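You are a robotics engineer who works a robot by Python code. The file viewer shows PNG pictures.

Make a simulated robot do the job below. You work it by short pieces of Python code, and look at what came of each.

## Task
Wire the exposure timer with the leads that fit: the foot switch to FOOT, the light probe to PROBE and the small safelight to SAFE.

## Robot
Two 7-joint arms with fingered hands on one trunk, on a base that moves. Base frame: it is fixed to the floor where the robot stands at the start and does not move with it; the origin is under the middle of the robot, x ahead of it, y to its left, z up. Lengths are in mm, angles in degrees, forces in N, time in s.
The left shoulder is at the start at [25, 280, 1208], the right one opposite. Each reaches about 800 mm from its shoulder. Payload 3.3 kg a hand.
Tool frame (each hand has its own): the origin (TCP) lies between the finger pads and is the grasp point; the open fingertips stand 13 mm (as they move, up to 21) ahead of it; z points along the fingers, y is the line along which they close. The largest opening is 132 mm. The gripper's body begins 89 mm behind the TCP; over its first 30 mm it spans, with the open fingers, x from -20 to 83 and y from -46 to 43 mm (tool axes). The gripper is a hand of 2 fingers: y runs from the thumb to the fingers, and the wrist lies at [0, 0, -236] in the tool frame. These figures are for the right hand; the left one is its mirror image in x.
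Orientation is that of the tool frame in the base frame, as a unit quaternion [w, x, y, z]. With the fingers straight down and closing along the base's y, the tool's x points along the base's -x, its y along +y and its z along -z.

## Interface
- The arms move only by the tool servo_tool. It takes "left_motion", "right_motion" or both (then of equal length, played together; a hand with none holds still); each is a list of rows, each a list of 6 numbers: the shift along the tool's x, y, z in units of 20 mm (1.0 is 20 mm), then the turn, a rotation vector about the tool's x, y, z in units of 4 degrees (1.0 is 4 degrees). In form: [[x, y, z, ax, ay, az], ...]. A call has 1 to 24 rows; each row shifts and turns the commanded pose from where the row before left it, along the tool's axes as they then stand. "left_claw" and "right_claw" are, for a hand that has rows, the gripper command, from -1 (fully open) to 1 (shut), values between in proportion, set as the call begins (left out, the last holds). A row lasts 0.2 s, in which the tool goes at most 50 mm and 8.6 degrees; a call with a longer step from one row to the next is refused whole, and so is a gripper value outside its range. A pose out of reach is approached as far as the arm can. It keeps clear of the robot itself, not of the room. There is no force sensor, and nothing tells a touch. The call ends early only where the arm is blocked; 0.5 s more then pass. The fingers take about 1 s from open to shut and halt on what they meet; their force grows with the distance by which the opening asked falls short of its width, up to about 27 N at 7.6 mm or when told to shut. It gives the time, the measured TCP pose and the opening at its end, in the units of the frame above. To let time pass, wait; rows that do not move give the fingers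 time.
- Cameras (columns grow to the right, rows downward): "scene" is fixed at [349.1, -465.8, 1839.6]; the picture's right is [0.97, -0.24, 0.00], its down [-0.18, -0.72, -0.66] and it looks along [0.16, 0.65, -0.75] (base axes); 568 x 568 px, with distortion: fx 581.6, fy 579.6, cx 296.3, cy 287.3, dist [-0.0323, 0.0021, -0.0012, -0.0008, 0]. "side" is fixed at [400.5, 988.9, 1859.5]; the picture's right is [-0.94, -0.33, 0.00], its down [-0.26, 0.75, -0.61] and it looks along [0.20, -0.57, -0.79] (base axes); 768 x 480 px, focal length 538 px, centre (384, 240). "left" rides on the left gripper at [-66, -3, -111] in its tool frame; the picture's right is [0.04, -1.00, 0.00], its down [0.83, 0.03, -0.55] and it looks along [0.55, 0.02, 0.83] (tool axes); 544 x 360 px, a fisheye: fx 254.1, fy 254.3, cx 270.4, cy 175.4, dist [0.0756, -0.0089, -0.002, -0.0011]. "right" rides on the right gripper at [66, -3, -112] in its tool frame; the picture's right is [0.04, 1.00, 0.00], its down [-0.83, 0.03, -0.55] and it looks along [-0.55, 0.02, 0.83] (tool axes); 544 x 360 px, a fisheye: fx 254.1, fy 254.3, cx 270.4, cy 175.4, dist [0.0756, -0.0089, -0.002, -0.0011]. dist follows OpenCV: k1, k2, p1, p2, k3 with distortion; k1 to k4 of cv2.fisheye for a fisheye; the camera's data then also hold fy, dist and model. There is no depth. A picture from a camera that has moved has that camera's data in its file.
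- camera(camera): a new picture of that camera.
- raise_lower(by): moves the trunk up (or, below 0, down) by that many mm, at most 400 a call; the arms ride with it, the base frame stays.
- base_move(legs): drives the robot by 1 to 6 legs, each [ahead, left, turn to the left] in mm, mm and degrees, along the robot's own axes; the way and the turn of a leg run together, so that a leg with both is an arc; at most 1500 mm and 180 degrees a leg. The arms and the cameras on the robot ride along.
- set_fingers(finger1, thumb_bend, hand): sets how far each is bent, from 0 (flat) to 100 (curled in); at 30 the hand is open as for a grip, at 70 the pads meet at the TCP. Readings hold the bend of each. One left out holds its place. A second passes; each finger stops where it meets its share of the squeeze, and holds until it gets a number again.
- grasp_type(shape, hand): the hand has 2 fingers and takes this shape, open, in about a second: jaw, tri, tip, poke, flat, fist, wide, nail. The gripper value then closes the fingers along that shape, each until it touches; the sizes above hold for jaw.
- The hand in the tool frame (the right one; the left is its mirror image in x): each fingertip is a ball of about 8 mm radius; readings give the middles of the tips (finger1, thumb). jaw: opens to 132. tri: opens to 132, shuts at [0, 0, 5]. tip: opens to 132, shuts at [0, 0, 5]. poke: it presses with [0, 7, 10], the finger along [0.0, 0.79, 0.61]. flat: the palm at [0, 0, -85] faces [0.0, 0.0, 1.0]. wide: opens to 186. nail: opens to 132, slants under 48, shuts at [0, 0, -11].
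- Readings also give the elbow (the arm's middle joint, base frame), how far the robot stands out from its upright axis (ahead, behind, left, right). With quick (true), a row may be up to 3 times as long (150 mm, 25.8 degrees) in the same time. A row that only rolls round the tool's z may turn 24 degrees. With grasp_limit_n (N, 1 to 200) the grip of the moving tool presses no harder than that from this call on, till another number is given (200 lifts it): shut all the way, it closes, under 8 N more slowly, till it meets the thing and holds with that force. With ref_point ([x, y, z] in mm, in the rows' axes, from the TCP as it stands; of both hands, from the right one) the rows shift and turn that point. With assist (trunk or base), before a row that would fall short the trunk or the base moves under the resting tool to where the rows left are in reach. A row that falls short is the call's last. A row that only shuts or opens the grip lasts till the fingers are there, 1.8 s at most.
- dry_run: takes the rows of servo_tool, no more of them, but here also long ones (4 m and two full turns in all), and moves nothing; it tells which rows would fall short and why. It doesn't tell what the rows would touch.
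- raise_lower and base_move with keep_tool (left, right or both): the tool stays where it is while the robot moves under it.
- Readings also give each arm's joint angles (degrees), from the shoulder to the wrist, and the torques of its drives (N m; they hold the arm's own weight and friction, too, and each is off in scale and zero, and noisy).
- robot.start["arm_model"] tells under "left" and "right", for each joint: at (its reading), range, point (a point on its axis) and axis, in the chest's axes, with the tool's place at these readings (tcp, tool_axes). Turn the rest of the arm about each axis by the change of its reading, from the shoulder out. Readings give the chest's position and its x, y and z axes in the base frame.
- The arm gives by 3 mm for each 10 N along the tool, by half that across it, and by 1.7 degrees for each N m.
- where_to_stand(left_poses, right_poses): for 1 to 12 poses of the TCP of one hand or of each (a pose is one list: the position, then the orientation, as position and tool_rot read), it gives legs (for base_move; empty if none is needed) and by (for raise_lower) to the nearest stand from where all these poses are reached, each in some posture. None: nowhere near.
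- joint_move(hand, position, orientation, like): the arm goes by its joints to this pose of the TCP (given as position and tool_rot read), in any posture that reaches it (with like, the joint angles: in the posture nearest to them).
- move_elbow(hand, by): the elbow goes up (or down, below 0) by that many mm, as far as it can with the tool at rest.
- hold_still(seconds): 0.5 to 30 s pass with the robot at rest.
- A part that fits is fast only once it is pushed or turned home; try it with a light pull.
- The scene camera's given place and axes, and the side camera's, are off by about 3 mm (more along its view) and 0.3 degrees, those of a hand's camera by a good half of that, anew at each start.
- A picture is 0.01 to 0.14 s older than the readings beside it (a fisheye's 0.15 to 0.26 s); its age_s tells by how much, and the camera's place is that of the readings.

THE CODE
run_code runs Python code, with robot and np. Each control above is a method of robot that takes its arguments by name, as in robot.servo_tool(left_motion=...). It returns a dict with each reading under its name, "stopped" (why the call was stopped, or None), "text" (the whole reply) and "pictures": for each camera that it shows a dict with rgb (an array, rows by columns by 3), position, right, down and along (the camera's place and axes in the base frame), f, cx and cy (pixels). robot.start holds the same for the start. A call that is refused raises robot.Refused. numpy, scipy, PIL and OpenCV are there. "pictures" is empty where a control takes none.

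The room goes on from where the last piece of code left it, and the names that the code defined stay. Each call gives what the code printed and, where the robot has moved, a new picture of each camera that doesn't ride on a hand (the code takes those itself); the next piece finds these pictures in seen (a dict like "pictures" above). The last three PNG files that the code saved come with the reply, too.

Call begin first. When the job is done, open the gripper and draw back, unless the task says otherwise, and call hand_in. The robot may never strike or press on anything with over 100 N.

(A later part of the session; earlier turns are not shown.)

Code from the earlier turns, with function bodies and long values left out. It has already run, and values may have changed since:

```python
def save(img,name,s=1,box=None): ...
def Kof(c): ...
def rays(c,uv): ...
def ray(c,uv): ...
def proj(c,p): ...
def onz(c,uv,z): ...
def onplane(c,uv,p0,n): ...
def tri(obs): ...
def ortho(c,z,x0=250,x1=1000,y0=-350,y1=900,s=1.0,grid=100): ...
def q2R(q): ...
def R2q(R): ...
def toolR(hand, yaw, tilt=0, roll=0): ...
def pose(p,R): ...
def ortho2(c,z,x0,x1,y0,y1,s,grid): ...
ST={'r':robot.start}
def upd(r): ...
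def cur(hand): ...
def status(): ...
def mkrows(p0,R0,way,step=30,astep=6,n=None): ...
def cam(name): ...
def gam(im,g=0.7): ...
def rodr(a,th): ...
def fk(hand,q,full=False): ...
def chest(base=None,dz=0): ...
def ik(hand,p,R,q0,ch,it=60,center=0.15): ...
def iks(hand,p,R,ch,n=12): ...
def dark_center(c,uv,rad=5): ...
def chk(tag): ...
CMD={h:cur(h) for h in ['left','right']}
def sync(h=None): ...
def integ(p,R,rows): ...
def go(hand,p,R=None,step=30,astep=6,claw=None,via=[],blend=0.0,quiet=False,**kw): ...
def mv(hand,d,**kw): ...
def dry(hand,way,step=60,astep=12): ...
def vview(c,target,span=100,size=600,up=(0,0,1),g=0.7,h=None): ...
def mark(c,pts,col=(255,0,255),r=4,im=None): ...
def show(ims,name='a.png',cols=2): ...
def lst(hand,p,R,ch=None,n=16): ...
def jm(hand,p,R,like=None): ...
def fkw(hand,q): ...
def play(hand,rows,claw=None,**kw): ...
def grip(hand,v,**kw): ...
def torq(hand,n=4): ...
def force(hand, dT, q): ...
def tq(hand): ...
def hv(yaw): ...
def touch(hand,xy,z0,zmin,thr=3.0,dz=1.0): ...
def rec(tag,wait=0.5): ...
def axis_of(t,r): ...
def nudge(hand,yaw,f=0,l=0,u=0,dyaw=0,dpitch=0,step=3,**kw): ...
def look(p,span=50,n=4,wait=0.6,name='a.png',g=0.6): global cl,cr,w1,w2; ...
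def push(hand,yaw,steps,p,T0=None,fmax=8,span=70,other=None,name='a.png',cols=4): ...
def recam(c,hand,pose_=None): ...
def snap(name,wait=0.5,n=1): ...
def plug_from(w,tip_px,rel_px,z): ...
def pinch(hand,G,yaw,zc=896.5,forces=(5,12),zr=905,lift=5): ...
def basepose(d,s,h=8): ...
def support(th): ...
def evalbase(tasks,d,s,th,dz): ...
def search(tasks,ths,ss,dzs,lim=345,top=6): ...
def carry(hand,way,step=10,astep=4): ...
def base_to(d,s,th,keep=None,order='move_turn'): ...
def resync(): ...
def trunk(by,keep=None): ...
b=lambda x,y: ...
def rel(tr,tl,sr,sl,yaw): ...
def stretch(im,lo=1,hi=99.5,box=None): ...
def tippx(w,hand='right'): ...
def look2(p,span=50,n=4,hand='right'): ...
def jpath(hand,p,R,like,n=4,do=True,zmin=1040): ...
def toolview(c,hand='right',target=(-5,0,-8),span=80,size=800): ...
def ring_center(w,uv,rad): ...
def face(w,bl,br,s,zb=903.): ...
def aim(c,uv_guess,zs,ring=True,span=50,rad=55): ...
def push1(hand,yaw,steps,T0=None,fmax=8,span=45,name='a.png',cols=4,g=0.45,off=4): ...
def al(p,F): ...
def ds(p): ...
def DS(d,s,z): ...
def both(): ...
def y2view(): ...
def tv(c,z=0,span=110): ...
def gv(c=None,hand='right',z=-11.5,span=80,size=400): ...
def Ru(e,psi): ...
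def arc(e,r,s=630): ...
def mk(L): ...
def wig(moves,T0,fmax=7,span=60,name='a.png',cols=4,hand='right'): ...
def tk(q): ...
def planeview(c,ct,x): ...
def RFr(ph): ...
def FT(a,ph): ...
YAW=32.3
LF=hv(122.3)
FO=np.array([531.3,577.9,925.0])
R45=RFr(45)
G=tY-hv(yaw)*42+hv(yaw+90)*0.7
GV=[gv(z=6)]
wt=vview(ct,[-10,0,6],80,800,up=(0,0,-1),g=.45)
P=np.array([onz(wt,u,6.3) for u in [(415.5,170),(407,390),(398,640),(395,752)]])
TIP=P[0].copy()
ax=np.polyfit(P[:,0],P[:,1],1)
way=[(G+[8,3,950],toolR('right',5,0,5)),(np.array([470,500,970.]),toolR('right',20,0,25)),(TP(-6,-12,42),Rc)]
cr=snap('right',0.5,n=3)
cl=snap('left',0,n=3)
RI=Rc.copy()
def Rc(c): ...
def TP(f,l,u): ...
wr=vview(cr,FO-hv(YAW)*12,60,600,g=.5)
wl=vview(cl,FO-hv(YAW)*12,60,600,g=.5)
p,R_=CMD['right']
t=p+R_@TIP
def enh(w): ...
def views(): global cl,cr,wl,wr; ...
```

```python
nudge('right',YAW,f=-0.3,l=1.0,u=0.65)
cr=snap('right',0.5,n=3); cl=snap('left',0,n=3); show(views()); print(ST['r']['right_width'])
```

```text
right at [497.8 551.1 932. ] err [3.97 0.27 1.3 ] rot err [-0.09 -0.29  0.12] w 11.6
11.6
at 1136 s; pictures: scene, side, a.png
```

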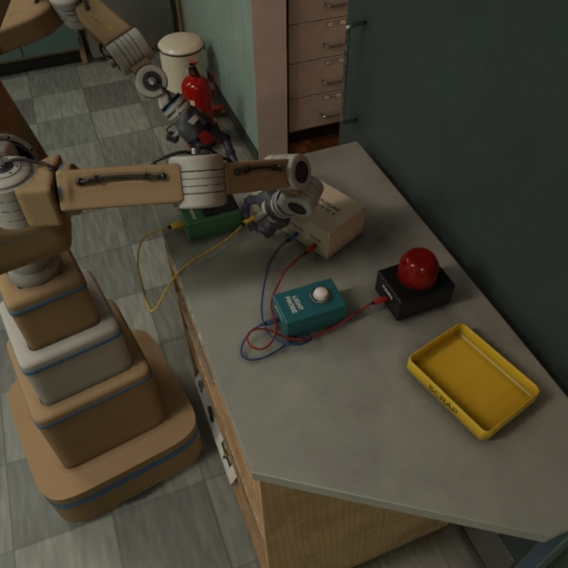

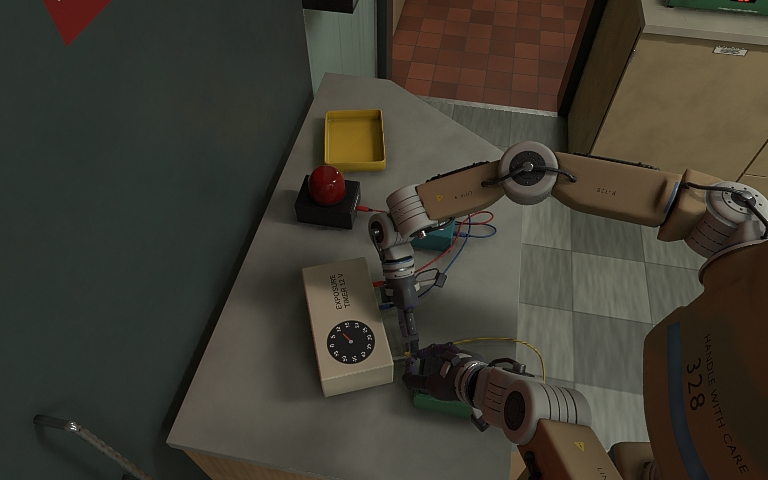

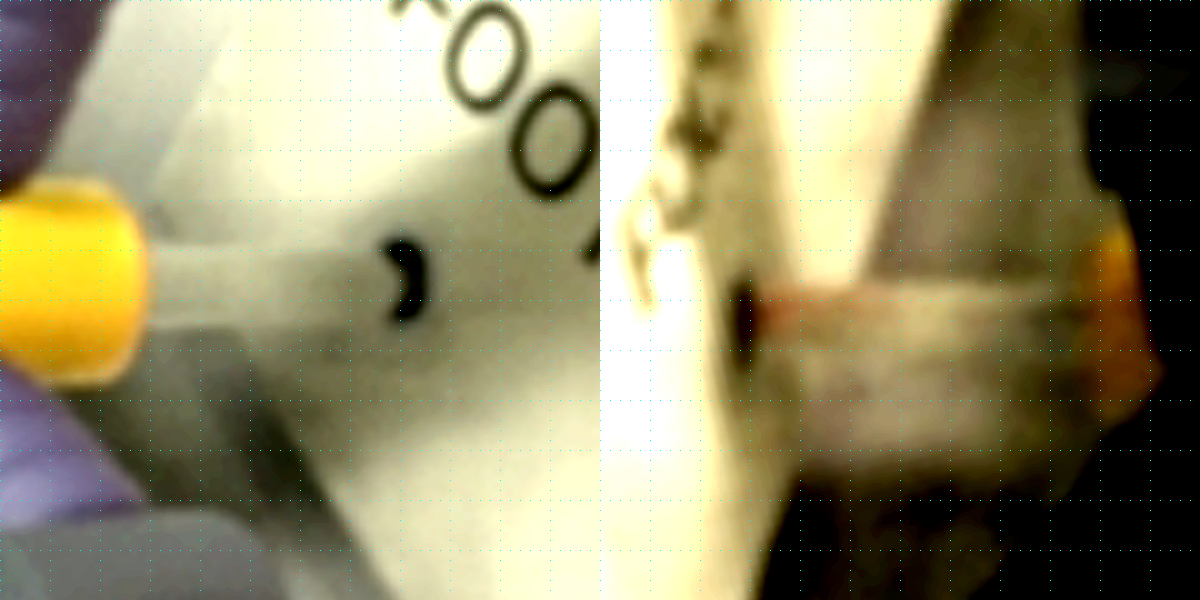

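```python
def wig2(moves,T0,fmax=5.5,name='a.png'):
    global cr,cl
    A=[];B=[];tot=np.zeros(3)
    for m in moves:
        nudge('right',YAW,f=m[0],l=m[1],u=m[2],quiet=True); tot+=m
        cr=snap('right',0.5,n=1); T,q=tq('right'); f=force('right',T-T0,q); ff=np.array([f@hv(YAW),f@LF,f[2]]); cl=snap('left',0,n=1)
        print(tot,'F(f,l,u)',ff,'pos',cur('right')[0],'w',ST['r']['right_width'])
        A.append(vview(cr,FO-hv(YAW)*20,70,300,up=CMD['right'][1][:,1],g=.55)['rgb']); B.append(vview(cl,FO-hv(YAW)*16,70,300,g=.7)['rgb'])
        if np.linalg.norm(ff)>fmax or ST['r']['right_width']<6: break
    save(np.vstack([np.hstack(A[-5:]),np.hstack(B[-5:])]),name)
T0,q=torq('right',2)
wig2([(1.5,0,0.3),(1.5,0,0),(2,0,0),(2,0,0),(2,0,0),(2,0,0),(2,0,0),(2,0,0),(2,0,0)],T0)
```

```text
[1.5 0.  0.3] F(f,l,u) [-0.13  0.28 -0.04] pos [498.  553.4 930.4] w 11.6
[3.  0.  0.3] F(f,l,u) [ 0.01  0.74 -0.46] pos [498.9 553.3 932.1] w 10.7
[5.  0.  0.3] F(f,l,u) [ 0.16  1.08 -0.16] pos [501.1 553.3 930.5] w 10.7
[7.  0.  0.3] F(f,l,u) [-0.07  0.67 -0.15] pos [501.4 555.1 931.1] w 10.7
[9.  0.  0.3] F(f,l,u) [-0.28  0.44 -0.12] pos [503.7 555.6 931.6] w 10.7
[11.   0.   0.3] F(f,l,u) [-0.2   1.3  -0.41] pos [505.1 556.4 932.1] w 10.7
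[13.   0.   0.3] F(f,l,u) [-0.39  2.03 -0.66] pos [506.9 557.1 930.2] w 10.7
[15.   0.   0.3] F(f,l,u) [-2.2   1.13 -0.23] pos [508.8 558.3 931.6] w 10.7
[17.   0.   0.3] F(f,l,u) [-2.26  1.51 -0.58] pos [510.3 558.9 931.8] w 10.7
at 1146 s; pictures: scene, side, a.png
```

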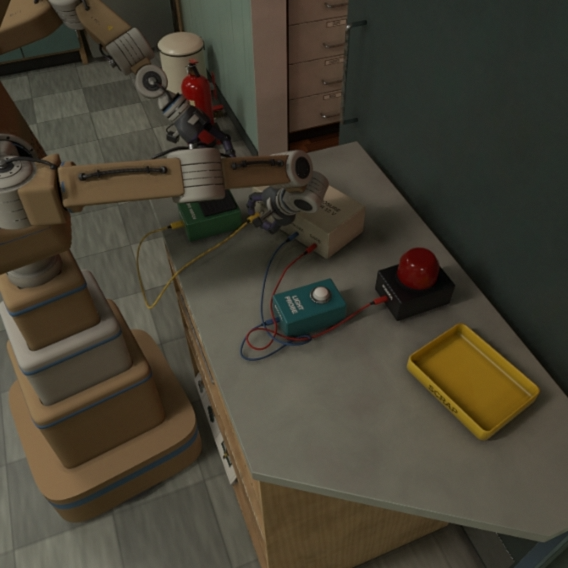

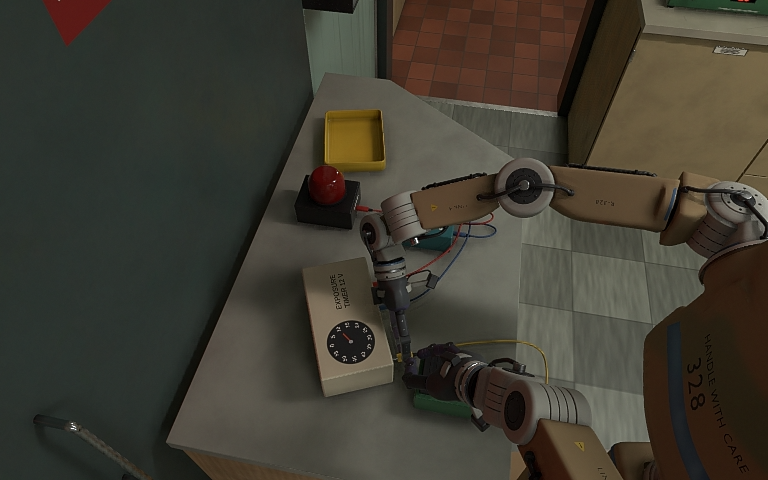

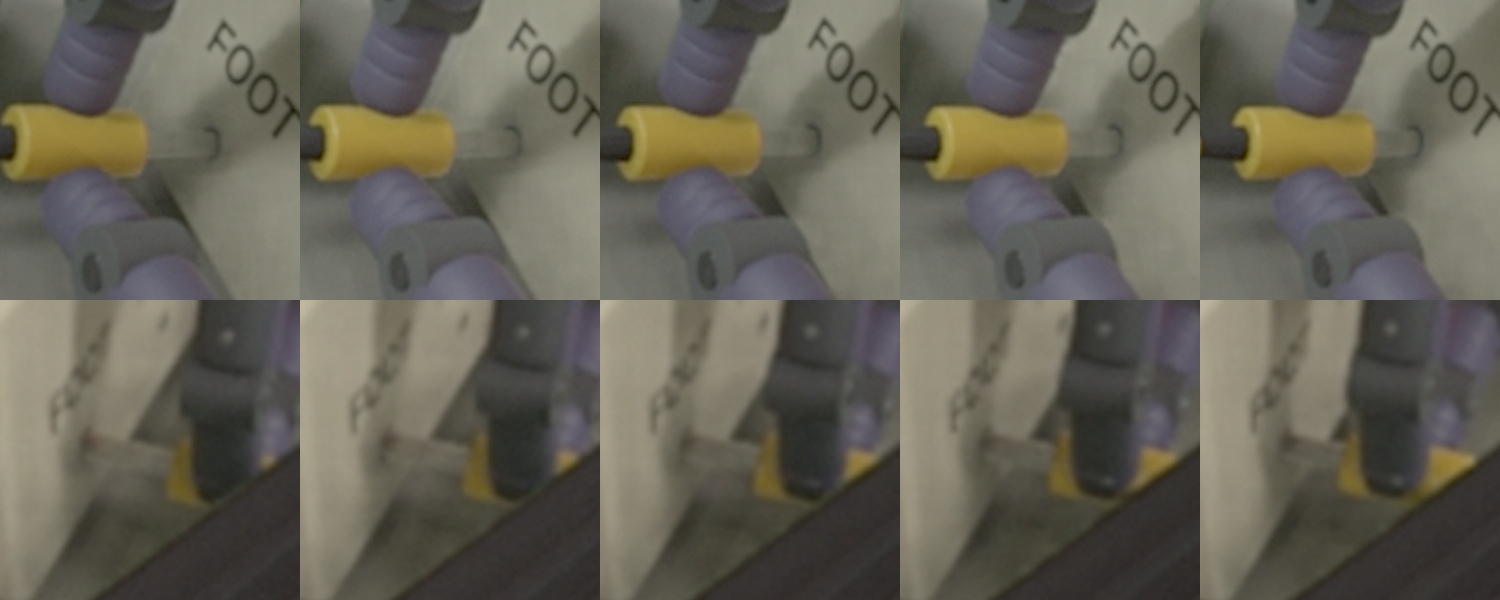

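```python
wig2([(2.5,0.3,0)],T0,name='c.png')
nudge('right',YAW,f=-0.8,quiet=True)
grip('right',0.68,grasp_limit_n=200)
p,R_=CMD['right']; piv=p+R_@np.array([0,-0.8,6.3])
Rn=rodr(hv(YAW),np.radians(-25))@R_; print(Rn[:,2]@LF)
def about(deg,f): 
    Rk=rodr(hv(YAW),np.radians(deg))@R_; return (piv+hv(YAW)*f-Rk@np.array([0,-0.8,5.5]),Rk)
way=[about(-8,-2),about(-16,-4),about(-25,-6)]
if dry('right',way+[about(-25,14)]):
    for pp,RR in way:
        go('right',pp,RR,step=4,astep=3); T,q=tq('right')
cr=snap('right',0.5,n=3); cl=snap('left',0,n=3)
ct=recam(cr,'right',(np.zeros(3),np.eye(3))); wt=vview(ct,[-10,0,6],80,700,up=(0,0,-1),g=.45); show([wt,vview(cl,FO-hv(YAW)*22,80,700,g=.7)]); print(proj(wt,np.array([[-17,0,5],[0,0,5],[11,0,5],[21,0,5]]))); status()
```

```text
[2.5 0.3 0. ] F(f,l,u) [-1.8   1.63 -0.72] pos [511.2 560.8 931.3] w 10.6
right claw 0.68 w 21.0 [64.0, 64.0] [[-0.4, 18.5, 5.4], [0.3, -19.4, 4.8]]
0.34202014332566827
4 rows: every row is in reach
right at [508.  559.6 931.1] err [ 0.86 -1.44  0.25] rot err [ 0.27 -0.26  0.16] w 21.3
right at [507.2 561.4 933. ] err [2.13 0.84 1.82] rot err [ 0.31 -0.3   0.34] w 21.3
right at [504.  559.9 931.5] err [ 1.07 -0.3   0.08] rot err [ 0.35 -0.18  0.32] w 21.3
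[[351.87 294.47]
 [345.89 421.45]
 [341.56 513.33]
 [337.27 604.6 ]]
left [ 472.   616.9 1050. ] z [ 0.59 -0.38 -0.71] x [ 0.59 -0.38  0.71] w 6.3 q [108.3, -8.4, -108.7, 82.0, -37.9, -10.9, 42.8] elb [192.3, 904.4, 1323.8]
right [504.1 560.  931.3] z [-0.18  0.29 -0.94] x [-0.85 -0.53 -0.  ] w 21.3 q [100.7, 21.2, -123.7, 62.1, -54.4, 38.9, 34.8] elb [374.6, 358.0, 1281.8]
base [-25.0, 612.7, 17.8] chest [-16.0, 610.9, 1248.5] trunk [-527.0, 234.0] t 1153.3 stopped None
at 1153 s; pictures: scene, side, c.png, a.png
```

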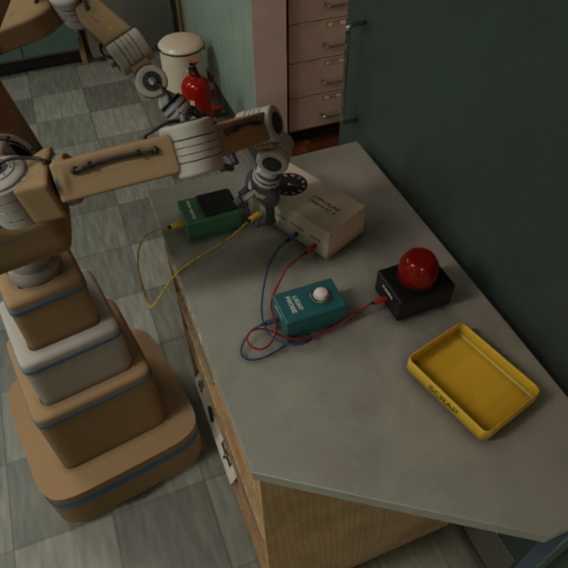

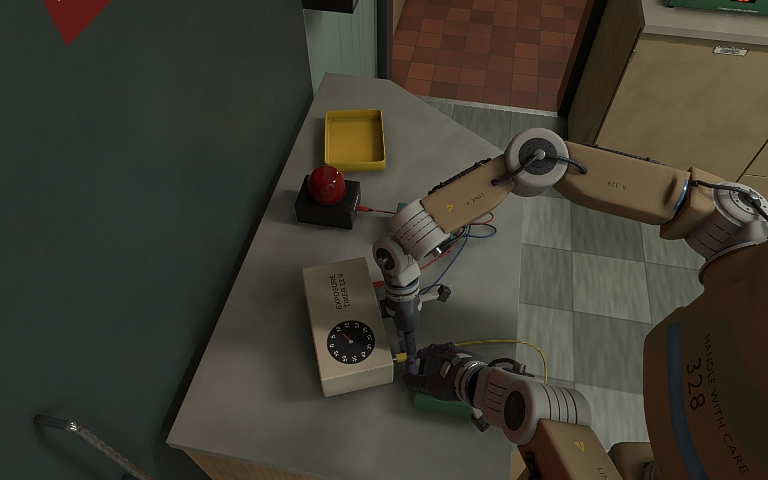

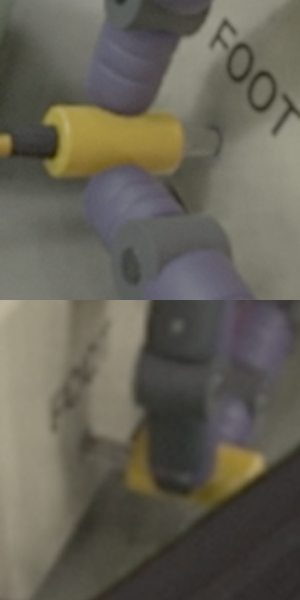

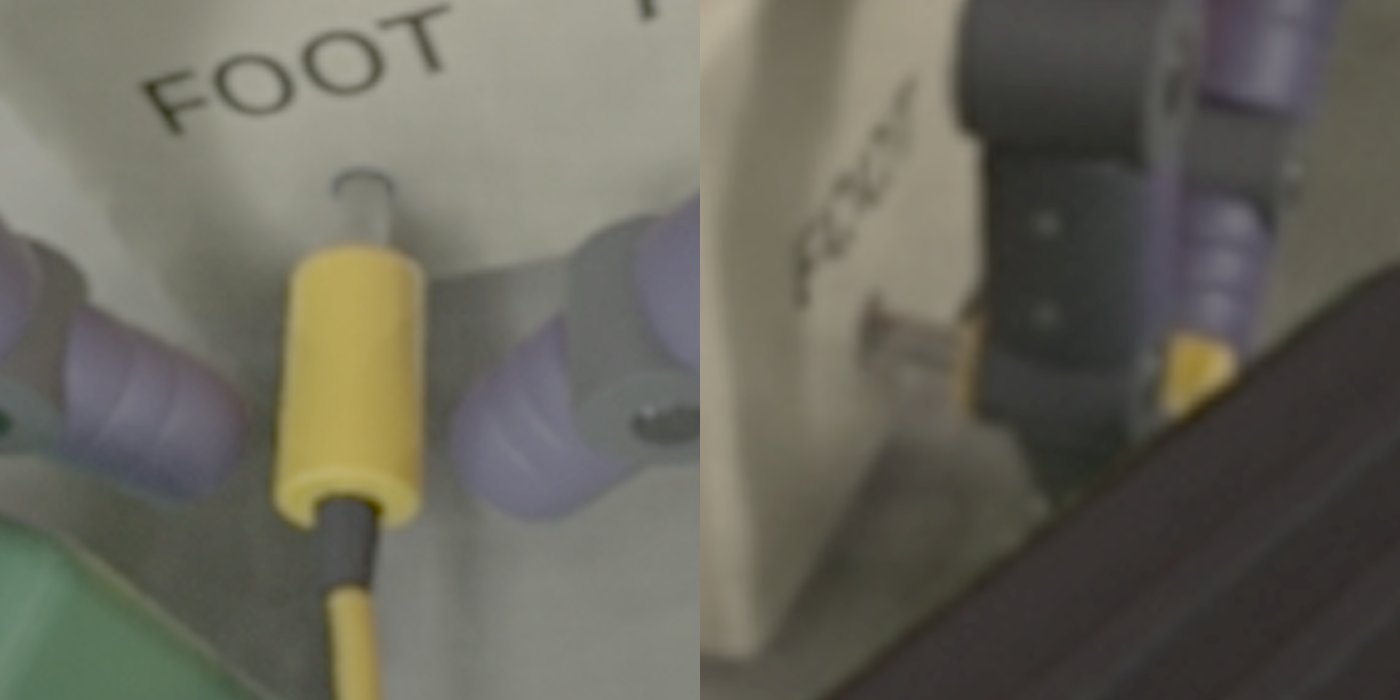

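```python
TIP=np.array([-48,-0.5,5.5])
T0,q=torq('right',3)
grip('right',1,grasp_limit_n=8); grip('right',1,grasp_limit_n=22)
wig2([(0,0,0)]+[(2,0,0)]*6+[(1.2,0,0)]*8,T0,fmax=12)
```

```text
right claw 1 w 12.5 [67.0, 67.0] [[0.2, 12.7, 5.1], [0.0, -13.2, 4.3]]
right claw 1 w 10.9 [67.0, 67.0] [[0.1, 13.6, 4.1], [-0.1, -11.7, 3.9]]
[0. 0. 0.] F(f,l,u) [-0.96 -1.05 -0.26] pos [504.3 559.9 931.4] w 10.9
[2. 0. 0.] F(f,l,u) [-4.   -1.62 -0.9 ] pos [505.  560.6 932. ] w 10.8
[4. 0. 0.] F(f,l,u) [-5.57 -1.63 -0.27] pos [506.9 561.  931.1] w 10.8
[6. 0. 0.] F(f,l,u) [-7.6  -2.03 -0.  ] pos [507.9 561.  931.3] w 10.8
[8. 0. 0.] F(f,l,u) [-9.77 -1.1  -0.53] pos [508.7 563.9 931.6] w 10.8
[10.  0.  0.] F(f,l,u) [-7.05 -0.5  -1.28] pos [511.2 564.2 931.2] w 10.8
[12.  0.  0.] F(f,l,u) [-8.51 -1.   -1.8 ] pos [511.5 564.7 931. ] w 10.8
[13.2  0.   0. ] F(f,l,u) [-7.18 -0.67 -1.27] pos [514.3 566.2 930.7] w 10.8
[14.4  0.   0. ] F(f,l,u) [-7.5  -0.64 -2.15] pos [514.7 566.4 931. ] w 10.8
[15.6  0.   0. ] F(f,l,u) [-7.79 -0.25 -2.79] pos [514.7 565.4 930.7] w 10.8
[16.8  0.   0. ] F(f,l,u) [-7.27 -0.2  -2.24] pos [515.3 568.4 931.6] w 10.8
[18.  0.  0.] F(f,l,u) [-7.45  0.43 -0.83] pos [517.5 566.1 931.8] w 10.8
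[19.2  0.   0. ] F(f,l,u) [-10.55  -0.64  -0.76] pos [517.7 566.3 931.6] w 10.8
[20.4  0.   0. ] F(f,l,u) [-11.24  -0.49  -2.37] pos [517.  569.  931.1] w 10.8
[21.6  0.   0. ] F(f,l,u) [-14.16   1.4   -0.91] pos [517.4 568.9 930.8] w 10.8
at 1171 s; pictures: scene, side, a.png
```

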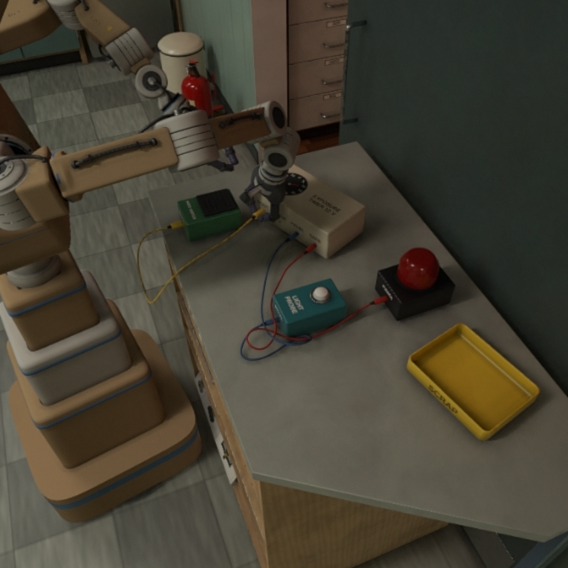

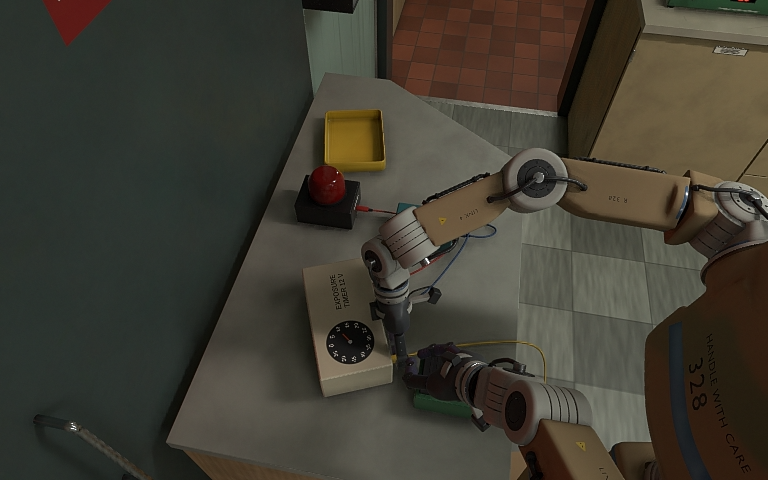

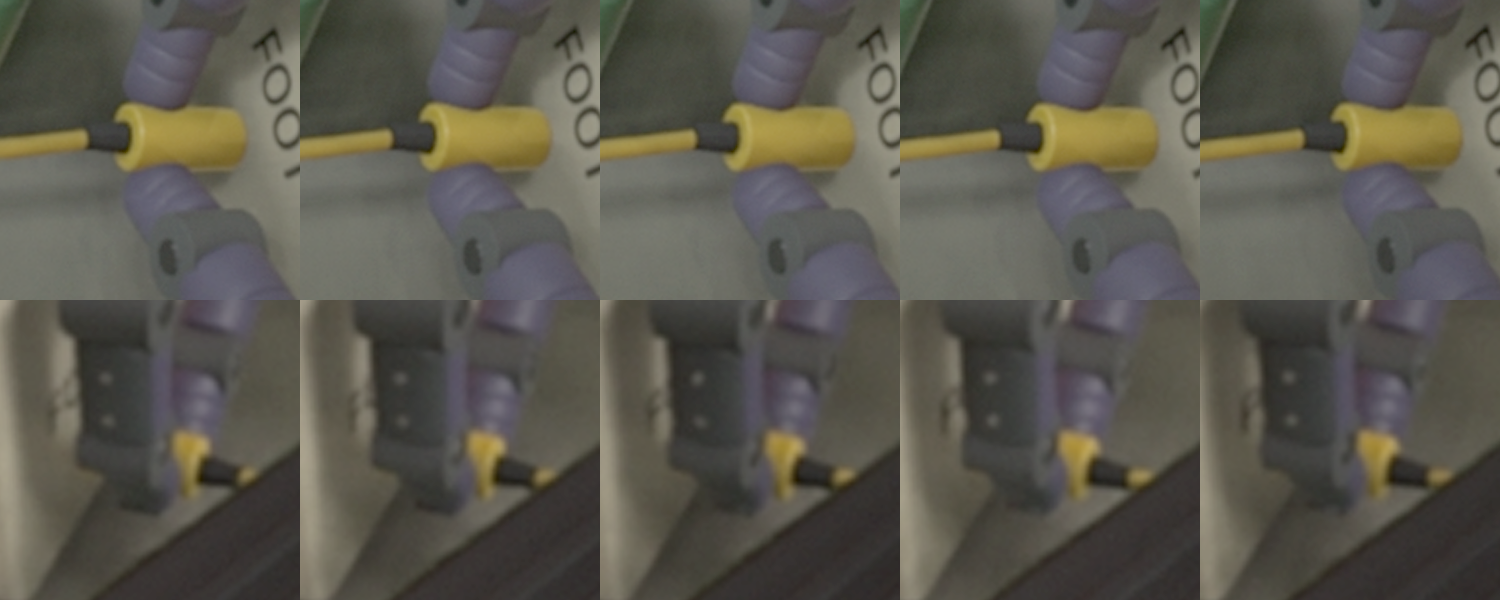

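```python
wig2([(-3,0,0),(-2,0,0),(-1.5,0,0),(-1,0,0),(-1,0,0)],T0,fmax=13)
```

```text
[-3.  0.  0.] F(f,l,u) [-8.11  1.06 -0.98] pos [517.1 568.6 930.8] w 10.8
[-5.  0.  0.] F(f,l,u) [-2.49  0.02 -3.19] pos [516.7 568.5 931.2] w 10.8
[-6.5  0.   0. ] F(f,l,u) [-0.03  1.95 -3.54] pos [518.1 568.2 931.3] w 10.8
[-7.5  0.   0. ] F(f,l,u) [ 1.3   2.97 -2.62] pos [518.1 567.9 931.2] w 10.8
[-8.5  0.   0. ] F(f,l,u) [ 3.41  2.53 -2.03] pos [518.  567.8 931.2] w 10.8
at 1176 s; pictures: scene, side, a.png
```

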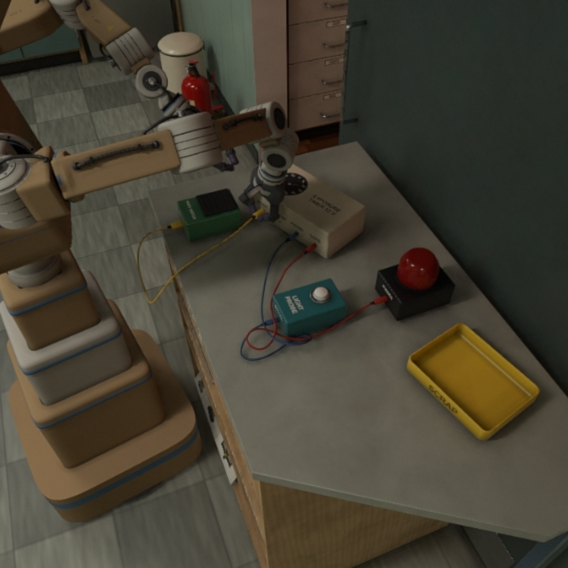

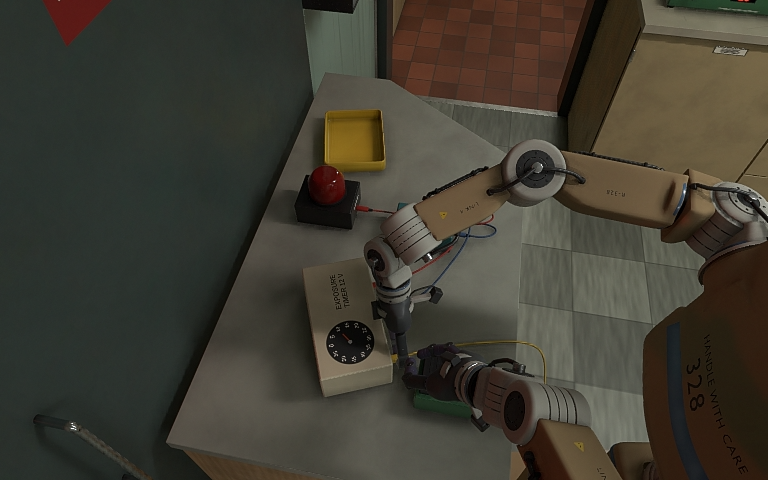

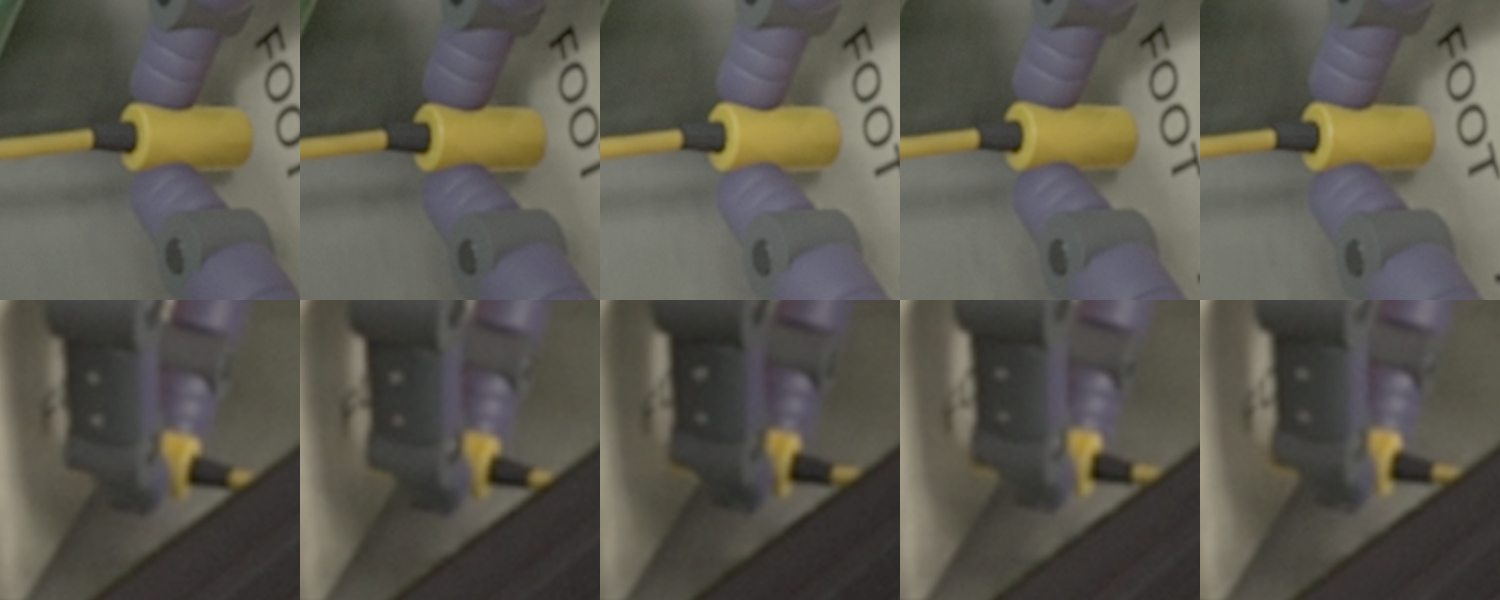

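```python
wig2([(-0.5,0.8,-0.6),(-0.6,0,0)],T0,fmax=6,name='a.png')
wig2([(4,0,0),(2,0,0),(1.2,0,0)],T0,fmax=8,name='b.png')
nudge('right',YAW,f=-3.5,quiet=True); grip('right',0.64,grasp_limit_n=200)
p,R_=CMD['right']; go('right',p-hv(YAW)*6,R_,step=3); go('right',p-hv(YAW)*8-R_[:,2]*35,R_,step=7)
cr=snap('right',0.5,n=3); cl=snap('left',0,n=3)
show([vview(cr,FO-hv(YAW)*10,80,600,g=.55),vview(cl,FO-hv(YAW)*10,80,600,g=.7)],'c.png')
```

```text
[-0.5  0.8 -0.6] F(f,l,u) [ 5.32  1.46 -2.33] pos [517.7 567.8 931.3] w 10.8
[-1.1  0.8 -0.6] F(f,l,u) [ 5.37  1.56 -1.95] pos [517.7 567.8 931.3] w 10.8
[4. 0. 0.] F(f,l,u) [-2.65  0.22 -1.84] pos [518.  568.5 931.1] w 10.8
[6. 0. 0.] F(f,l,u) [-5.91  1.05 -1.13] pos [518.3 568.6 931. ] w 10.8
[7.2 0.  0. ] F(f,l,u) [-8.61  1.18 -1.49] pos [518.6 568.7 930.7] w 10.8
right claw 0.64 w 24.9 [63.0, 63.0] [[0.0, 20.0, 5.0], [0.3, -20.9, 4.1]]
right at [512.5 564.8 931.9] err [ 1.8  -1.26  1.08] rot err [ 0.05 -0.44 -0.06] w 23.7
right at [517.1 553.6 962.7] err [ 1.69 -1.28 -1.01] rot err [ 0.02 -0.33 -0.04] w 23.7
at 1186 s; pictures: scene, side, a.png, b.png, c.png
```

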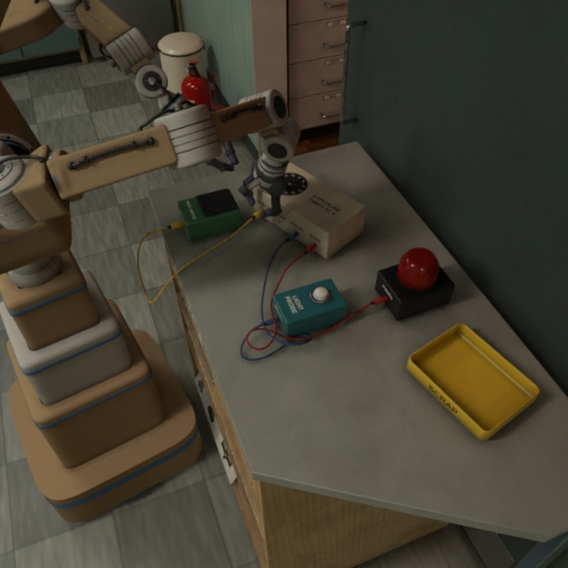

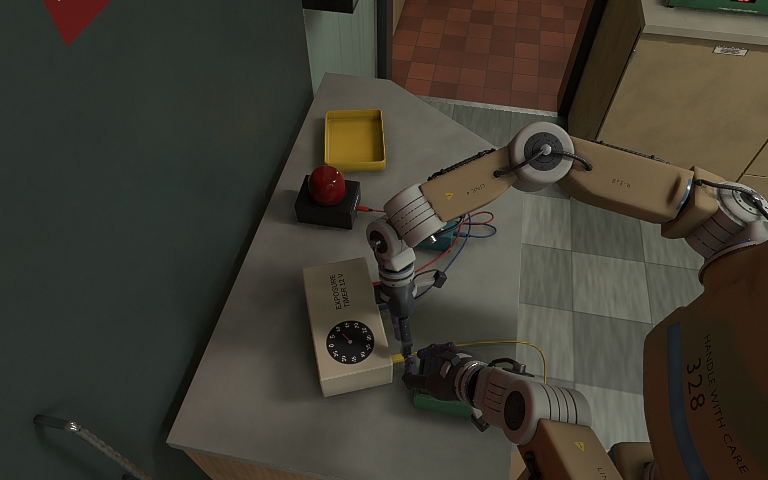

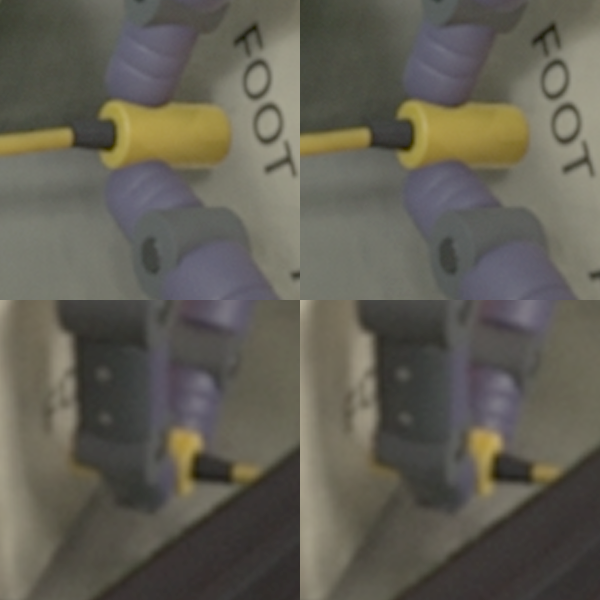

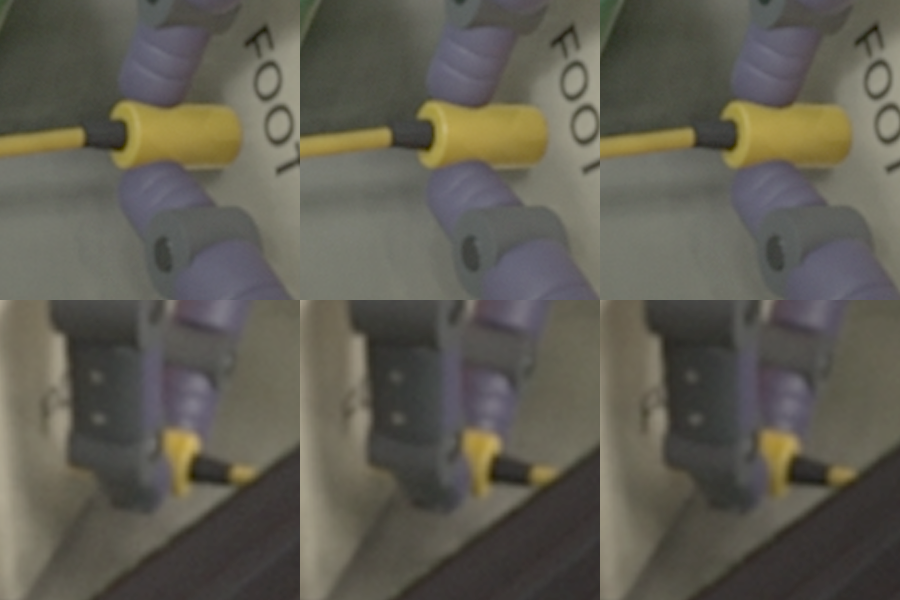

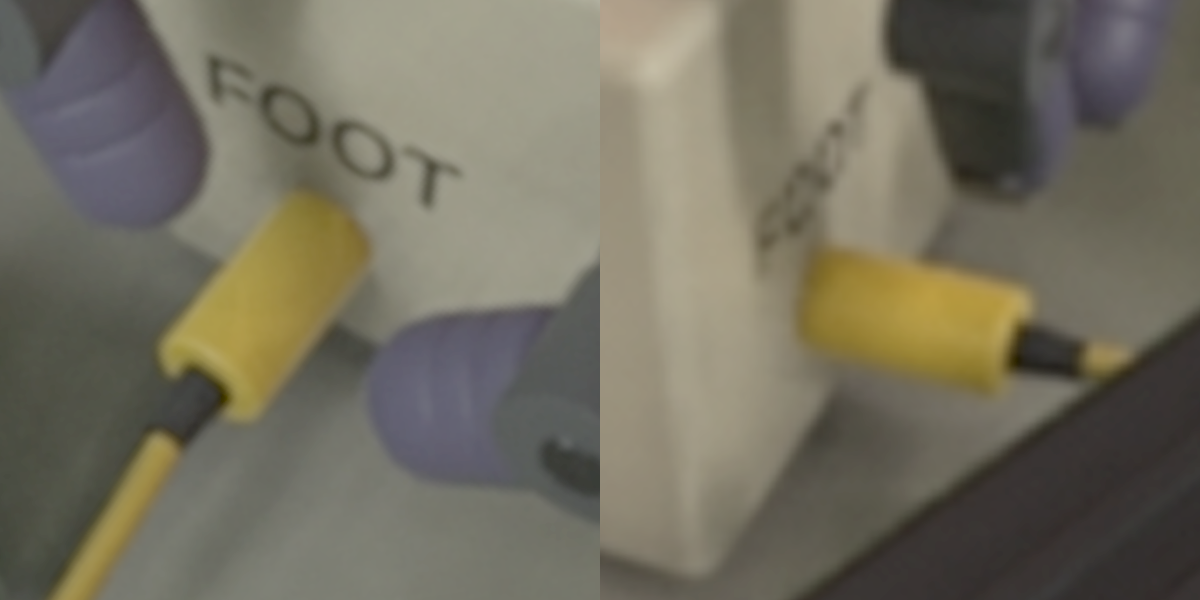

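```python
p,R_=CMD['right']
go('right',np.array([440,400,1090.]),toolR('right',15),via=[(p-hv(YAW)*15+[0,0,50],R_)],step=18,astep=5)
cp=cl['position']; a_=-(cp-FO)@hv(YAW); print(a_)
p,R_=CMD['left']; tgt=p+hv(YAW)*(a_-10)+[0,0,0]; Rl=toolR('left',-45,45)
tgt=FO+hv(YAW)*-8+LF*150+[0,0,150]-Rl@np.array([-66,-3,-111]); print(tgt)
if dry('left',[(tgt,Rl)]): go('left',tgt,Rl,step=12,astep=4)
cl=snap('left',0.6,n=3); print(-(cl['position']-FO)@hv(YAW))
show([vview(cl,FO-hv(YAW)*10,70,600,g=.7),vview(cl,FO-LF*135-hv(YAW)*10,110,600,g=.7)],'a.png'); status()
```

```text
right at [ 440.4  398.7 1089.3] err [ 0.4 -1.3 -0.7] rot err [0.23 0.03 0.06] w 23.7
79.38961478537568
[ 530.76  609.79 1043.18]
2 rows: every row is in reach
left at [ 530.9  608.1 1043.5] err [ 0.14 -1.69  0.32] rot err [ 0.07  0.28 -0.09] w 6.3
7.99999999999981
left [ 531.1  608.5 1043.8] z [ 0.5  -0.5  -0.71] x [ 0.5  -0.5   0.71] w 6.3 q [102.6, -15.3, -114.0, 51.8, -28.3, 14.3, 21.8] elb [201.6, 869.9, 1292.4]
right [ 442.4  398.6 1088.6] z [-0.  0. -1.] x [-0.97 -0.26 -0.  ] w 23.7 q [139.4, 40.8, -129.5, 104.8, -77.0, 32.4, 58.1] elb [297.7, 239.6, 1410.6]
base [-25.0, 612.7, 17.8] chest [-17.3, 610.4, 1244.7] trunk [-527.0, 234.0] t 1191.7 stopped None
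at 1192 s; pictures: scene, side, a.png
```

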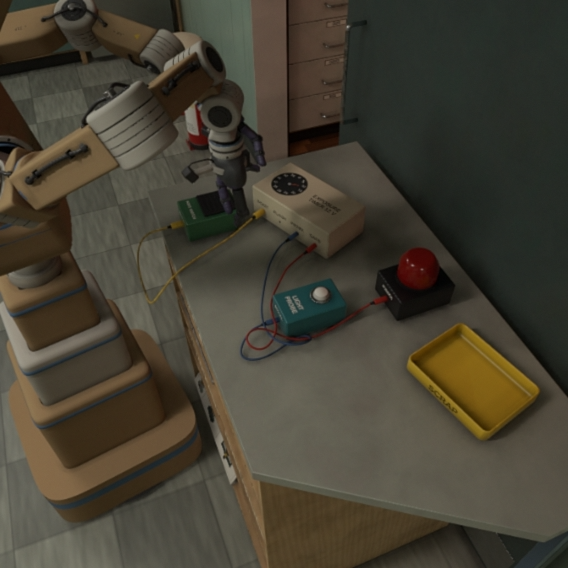

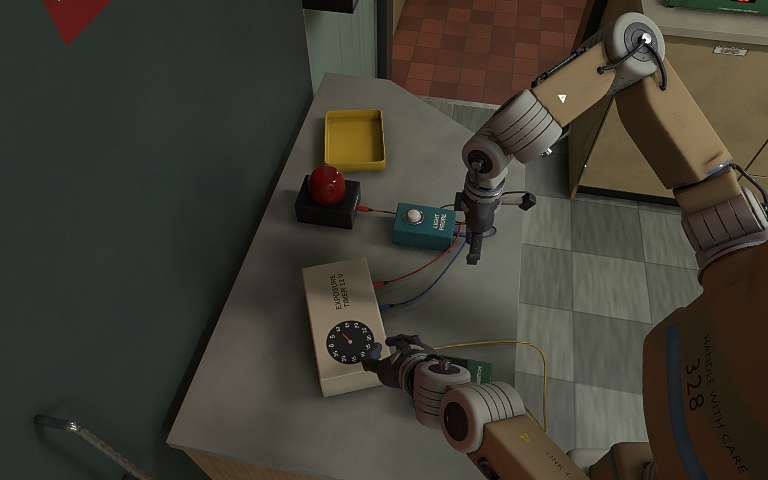

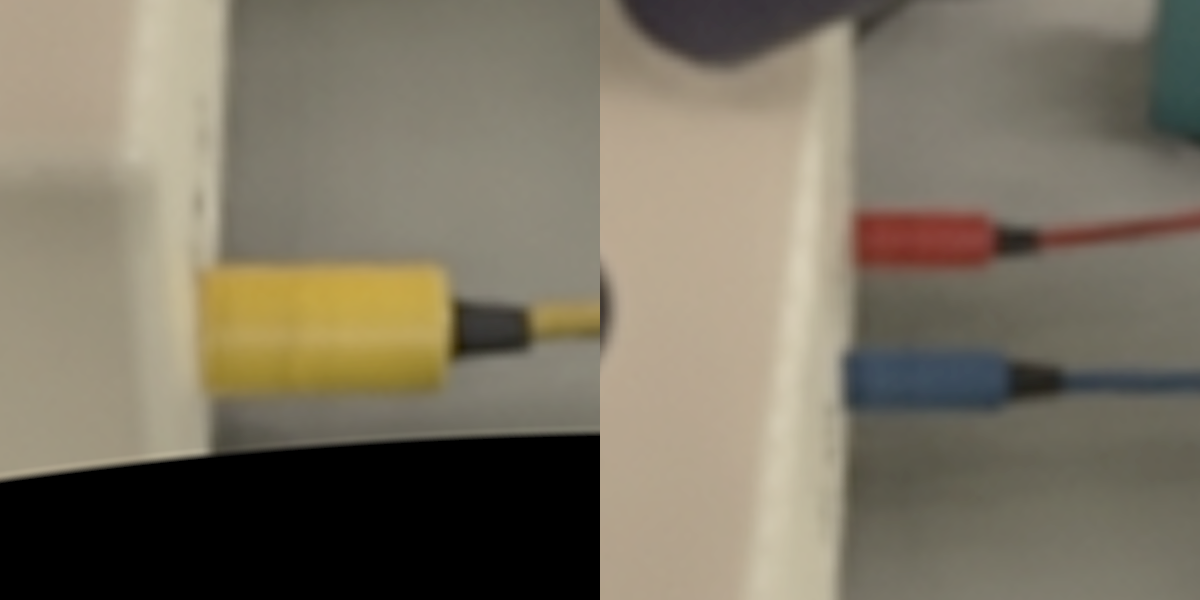

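```python
way=[(np.array([460,660,1110.]),toolR('left',-30,35)),(np.array([380,790,1180.]),toolR('left',0,15))]
if dry('left',way): go('left',way[-1][0],way[-1][1],via=way[:-1],step=20,astep=5)
grip('left',-1,grasp_limit_n=200); grip('right',-1,grasp_limit_n=200)
way=[(np.array([500,300,1100.]),toolR('right',-5,15))]
if dry('right',way): go('right',*way[0],step=20,astep=5)
cr=snap('right',0.6,n=3); save(gam(cr['rgb'],.7),'a.png')
sd=cam('side'); ps=onz(sd,(357,208),925); pp=onz(sd,(454,234),925); print(ps,pp)
show([vview(cr,pp,110,500,g=.55),vview(cr,ps,110,500,g=.55),vview(sd,pp,110,500,g=.6),vview(sd,ps,110,500,g=.6)],'b.png')
```

```text
5 rows: every row is in reach
left at [ 378.1  789.6 1179.7] err [-1.9 -0.4 -0.3] rot err [-0.47 -0.29  0.05] w 6.3
left claw -1 w 131.6 [30.0, 30.0] [[0.5, 73.5, 5.2], [0.9, -74.4, 5.0]]
right claw -1 w 131.7 [30.0, 30.0] [[0.2, 73.9, 4.5], [-0.7, -75.7, 5.2]]
3 rows: every row is in reach
right at [ 501.5  299.5 1099.3] err [ 1.5 -0.5 -0.7] rot err [ 0.18 -0.2   0.05] w 131.7
[722.9  247.84 925.  ] [493.84 248.41 925.  ]
at 1200 s; pictures: scene, side, a.png, b.png
```

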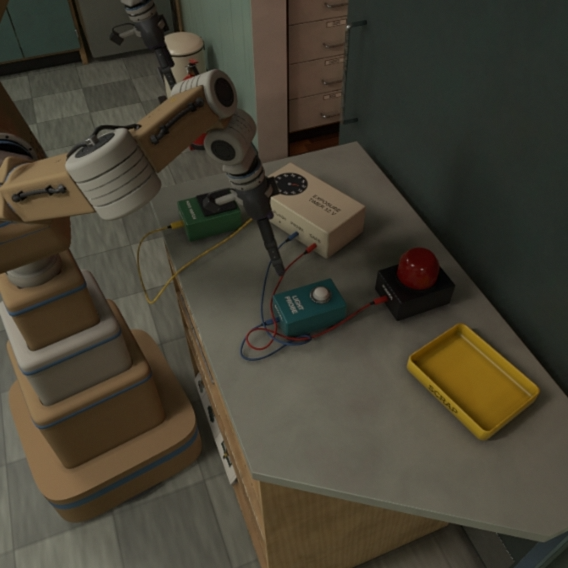

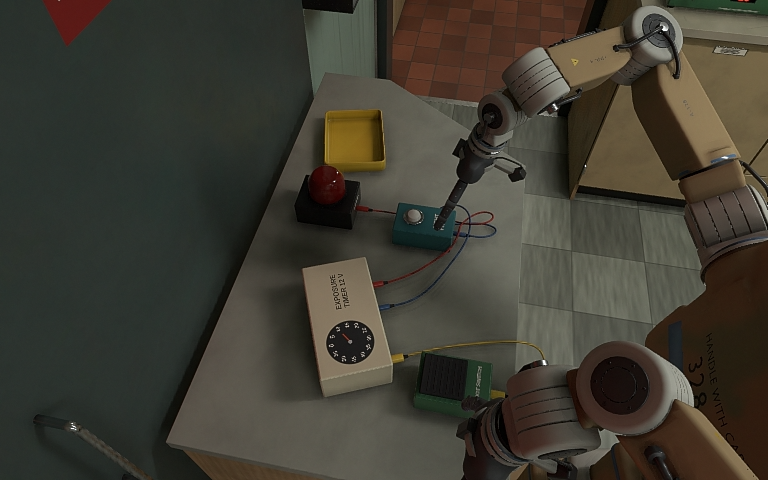

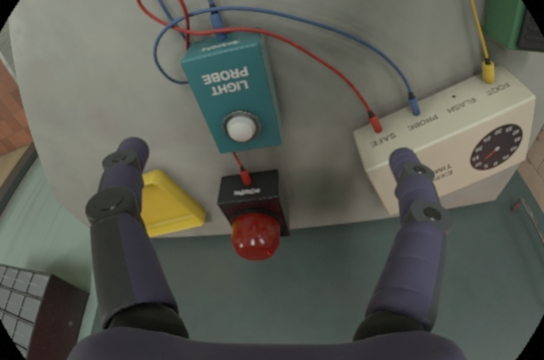

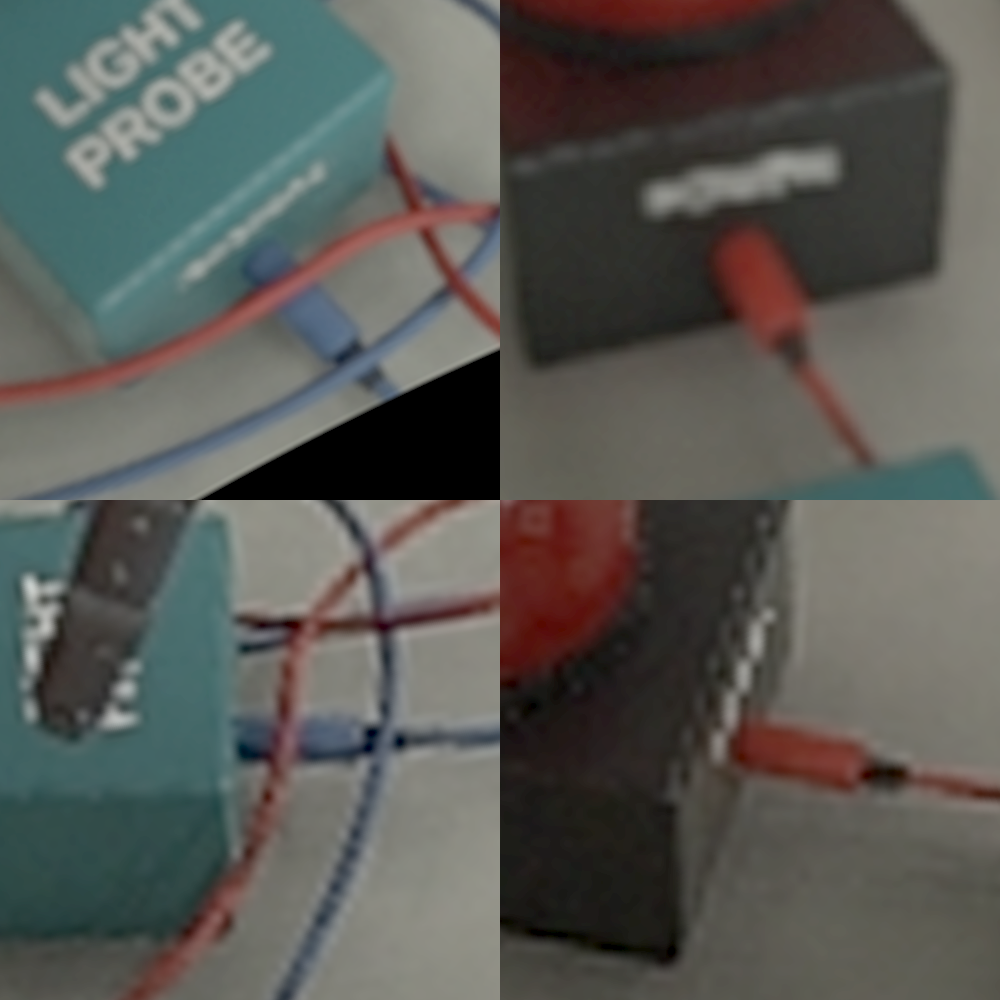

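```python
trunk(70); base_to(-180,600,10); upd(robot.hold_still(seconds=3)); status(); save(both(),'a.png')
```

```text
trunk [-18.7, 609.0, 1318.5] None
legs [[-238.7, 30.9, 0.0]] -> d,s,th -177.24336651889513 597.6841298085876 9.899999999999999 stopped None []
left [ 147.2  744.6 1250.6] z [ 0.26 -0.   -0.97] x [ 0.97 -0.    0.26] w 131.1 q [129.8, -1.6, -98.9, 71.6, -84.0, 28.2, 56.4] elb [-98.0, 876.2, 1502.0]
right [ 267.4  252.5 1169.9] z [ 0.26 -0.02 -0.96] x [-0.96  0.09 -0.26] w 131.7 q [141.0, 57.5, -127.3, 103.3, -84.4, 12.4, 62.3] elb [36.1, 123.5, 1446.4]
base [-258.6, 567.2, 17.9] chest [-252.1, 565.3, 1319.4] trunk [-601.0, 160.0] t 1207.9 stopped None
at 1208 s; pictures: scene, side, a.png
```

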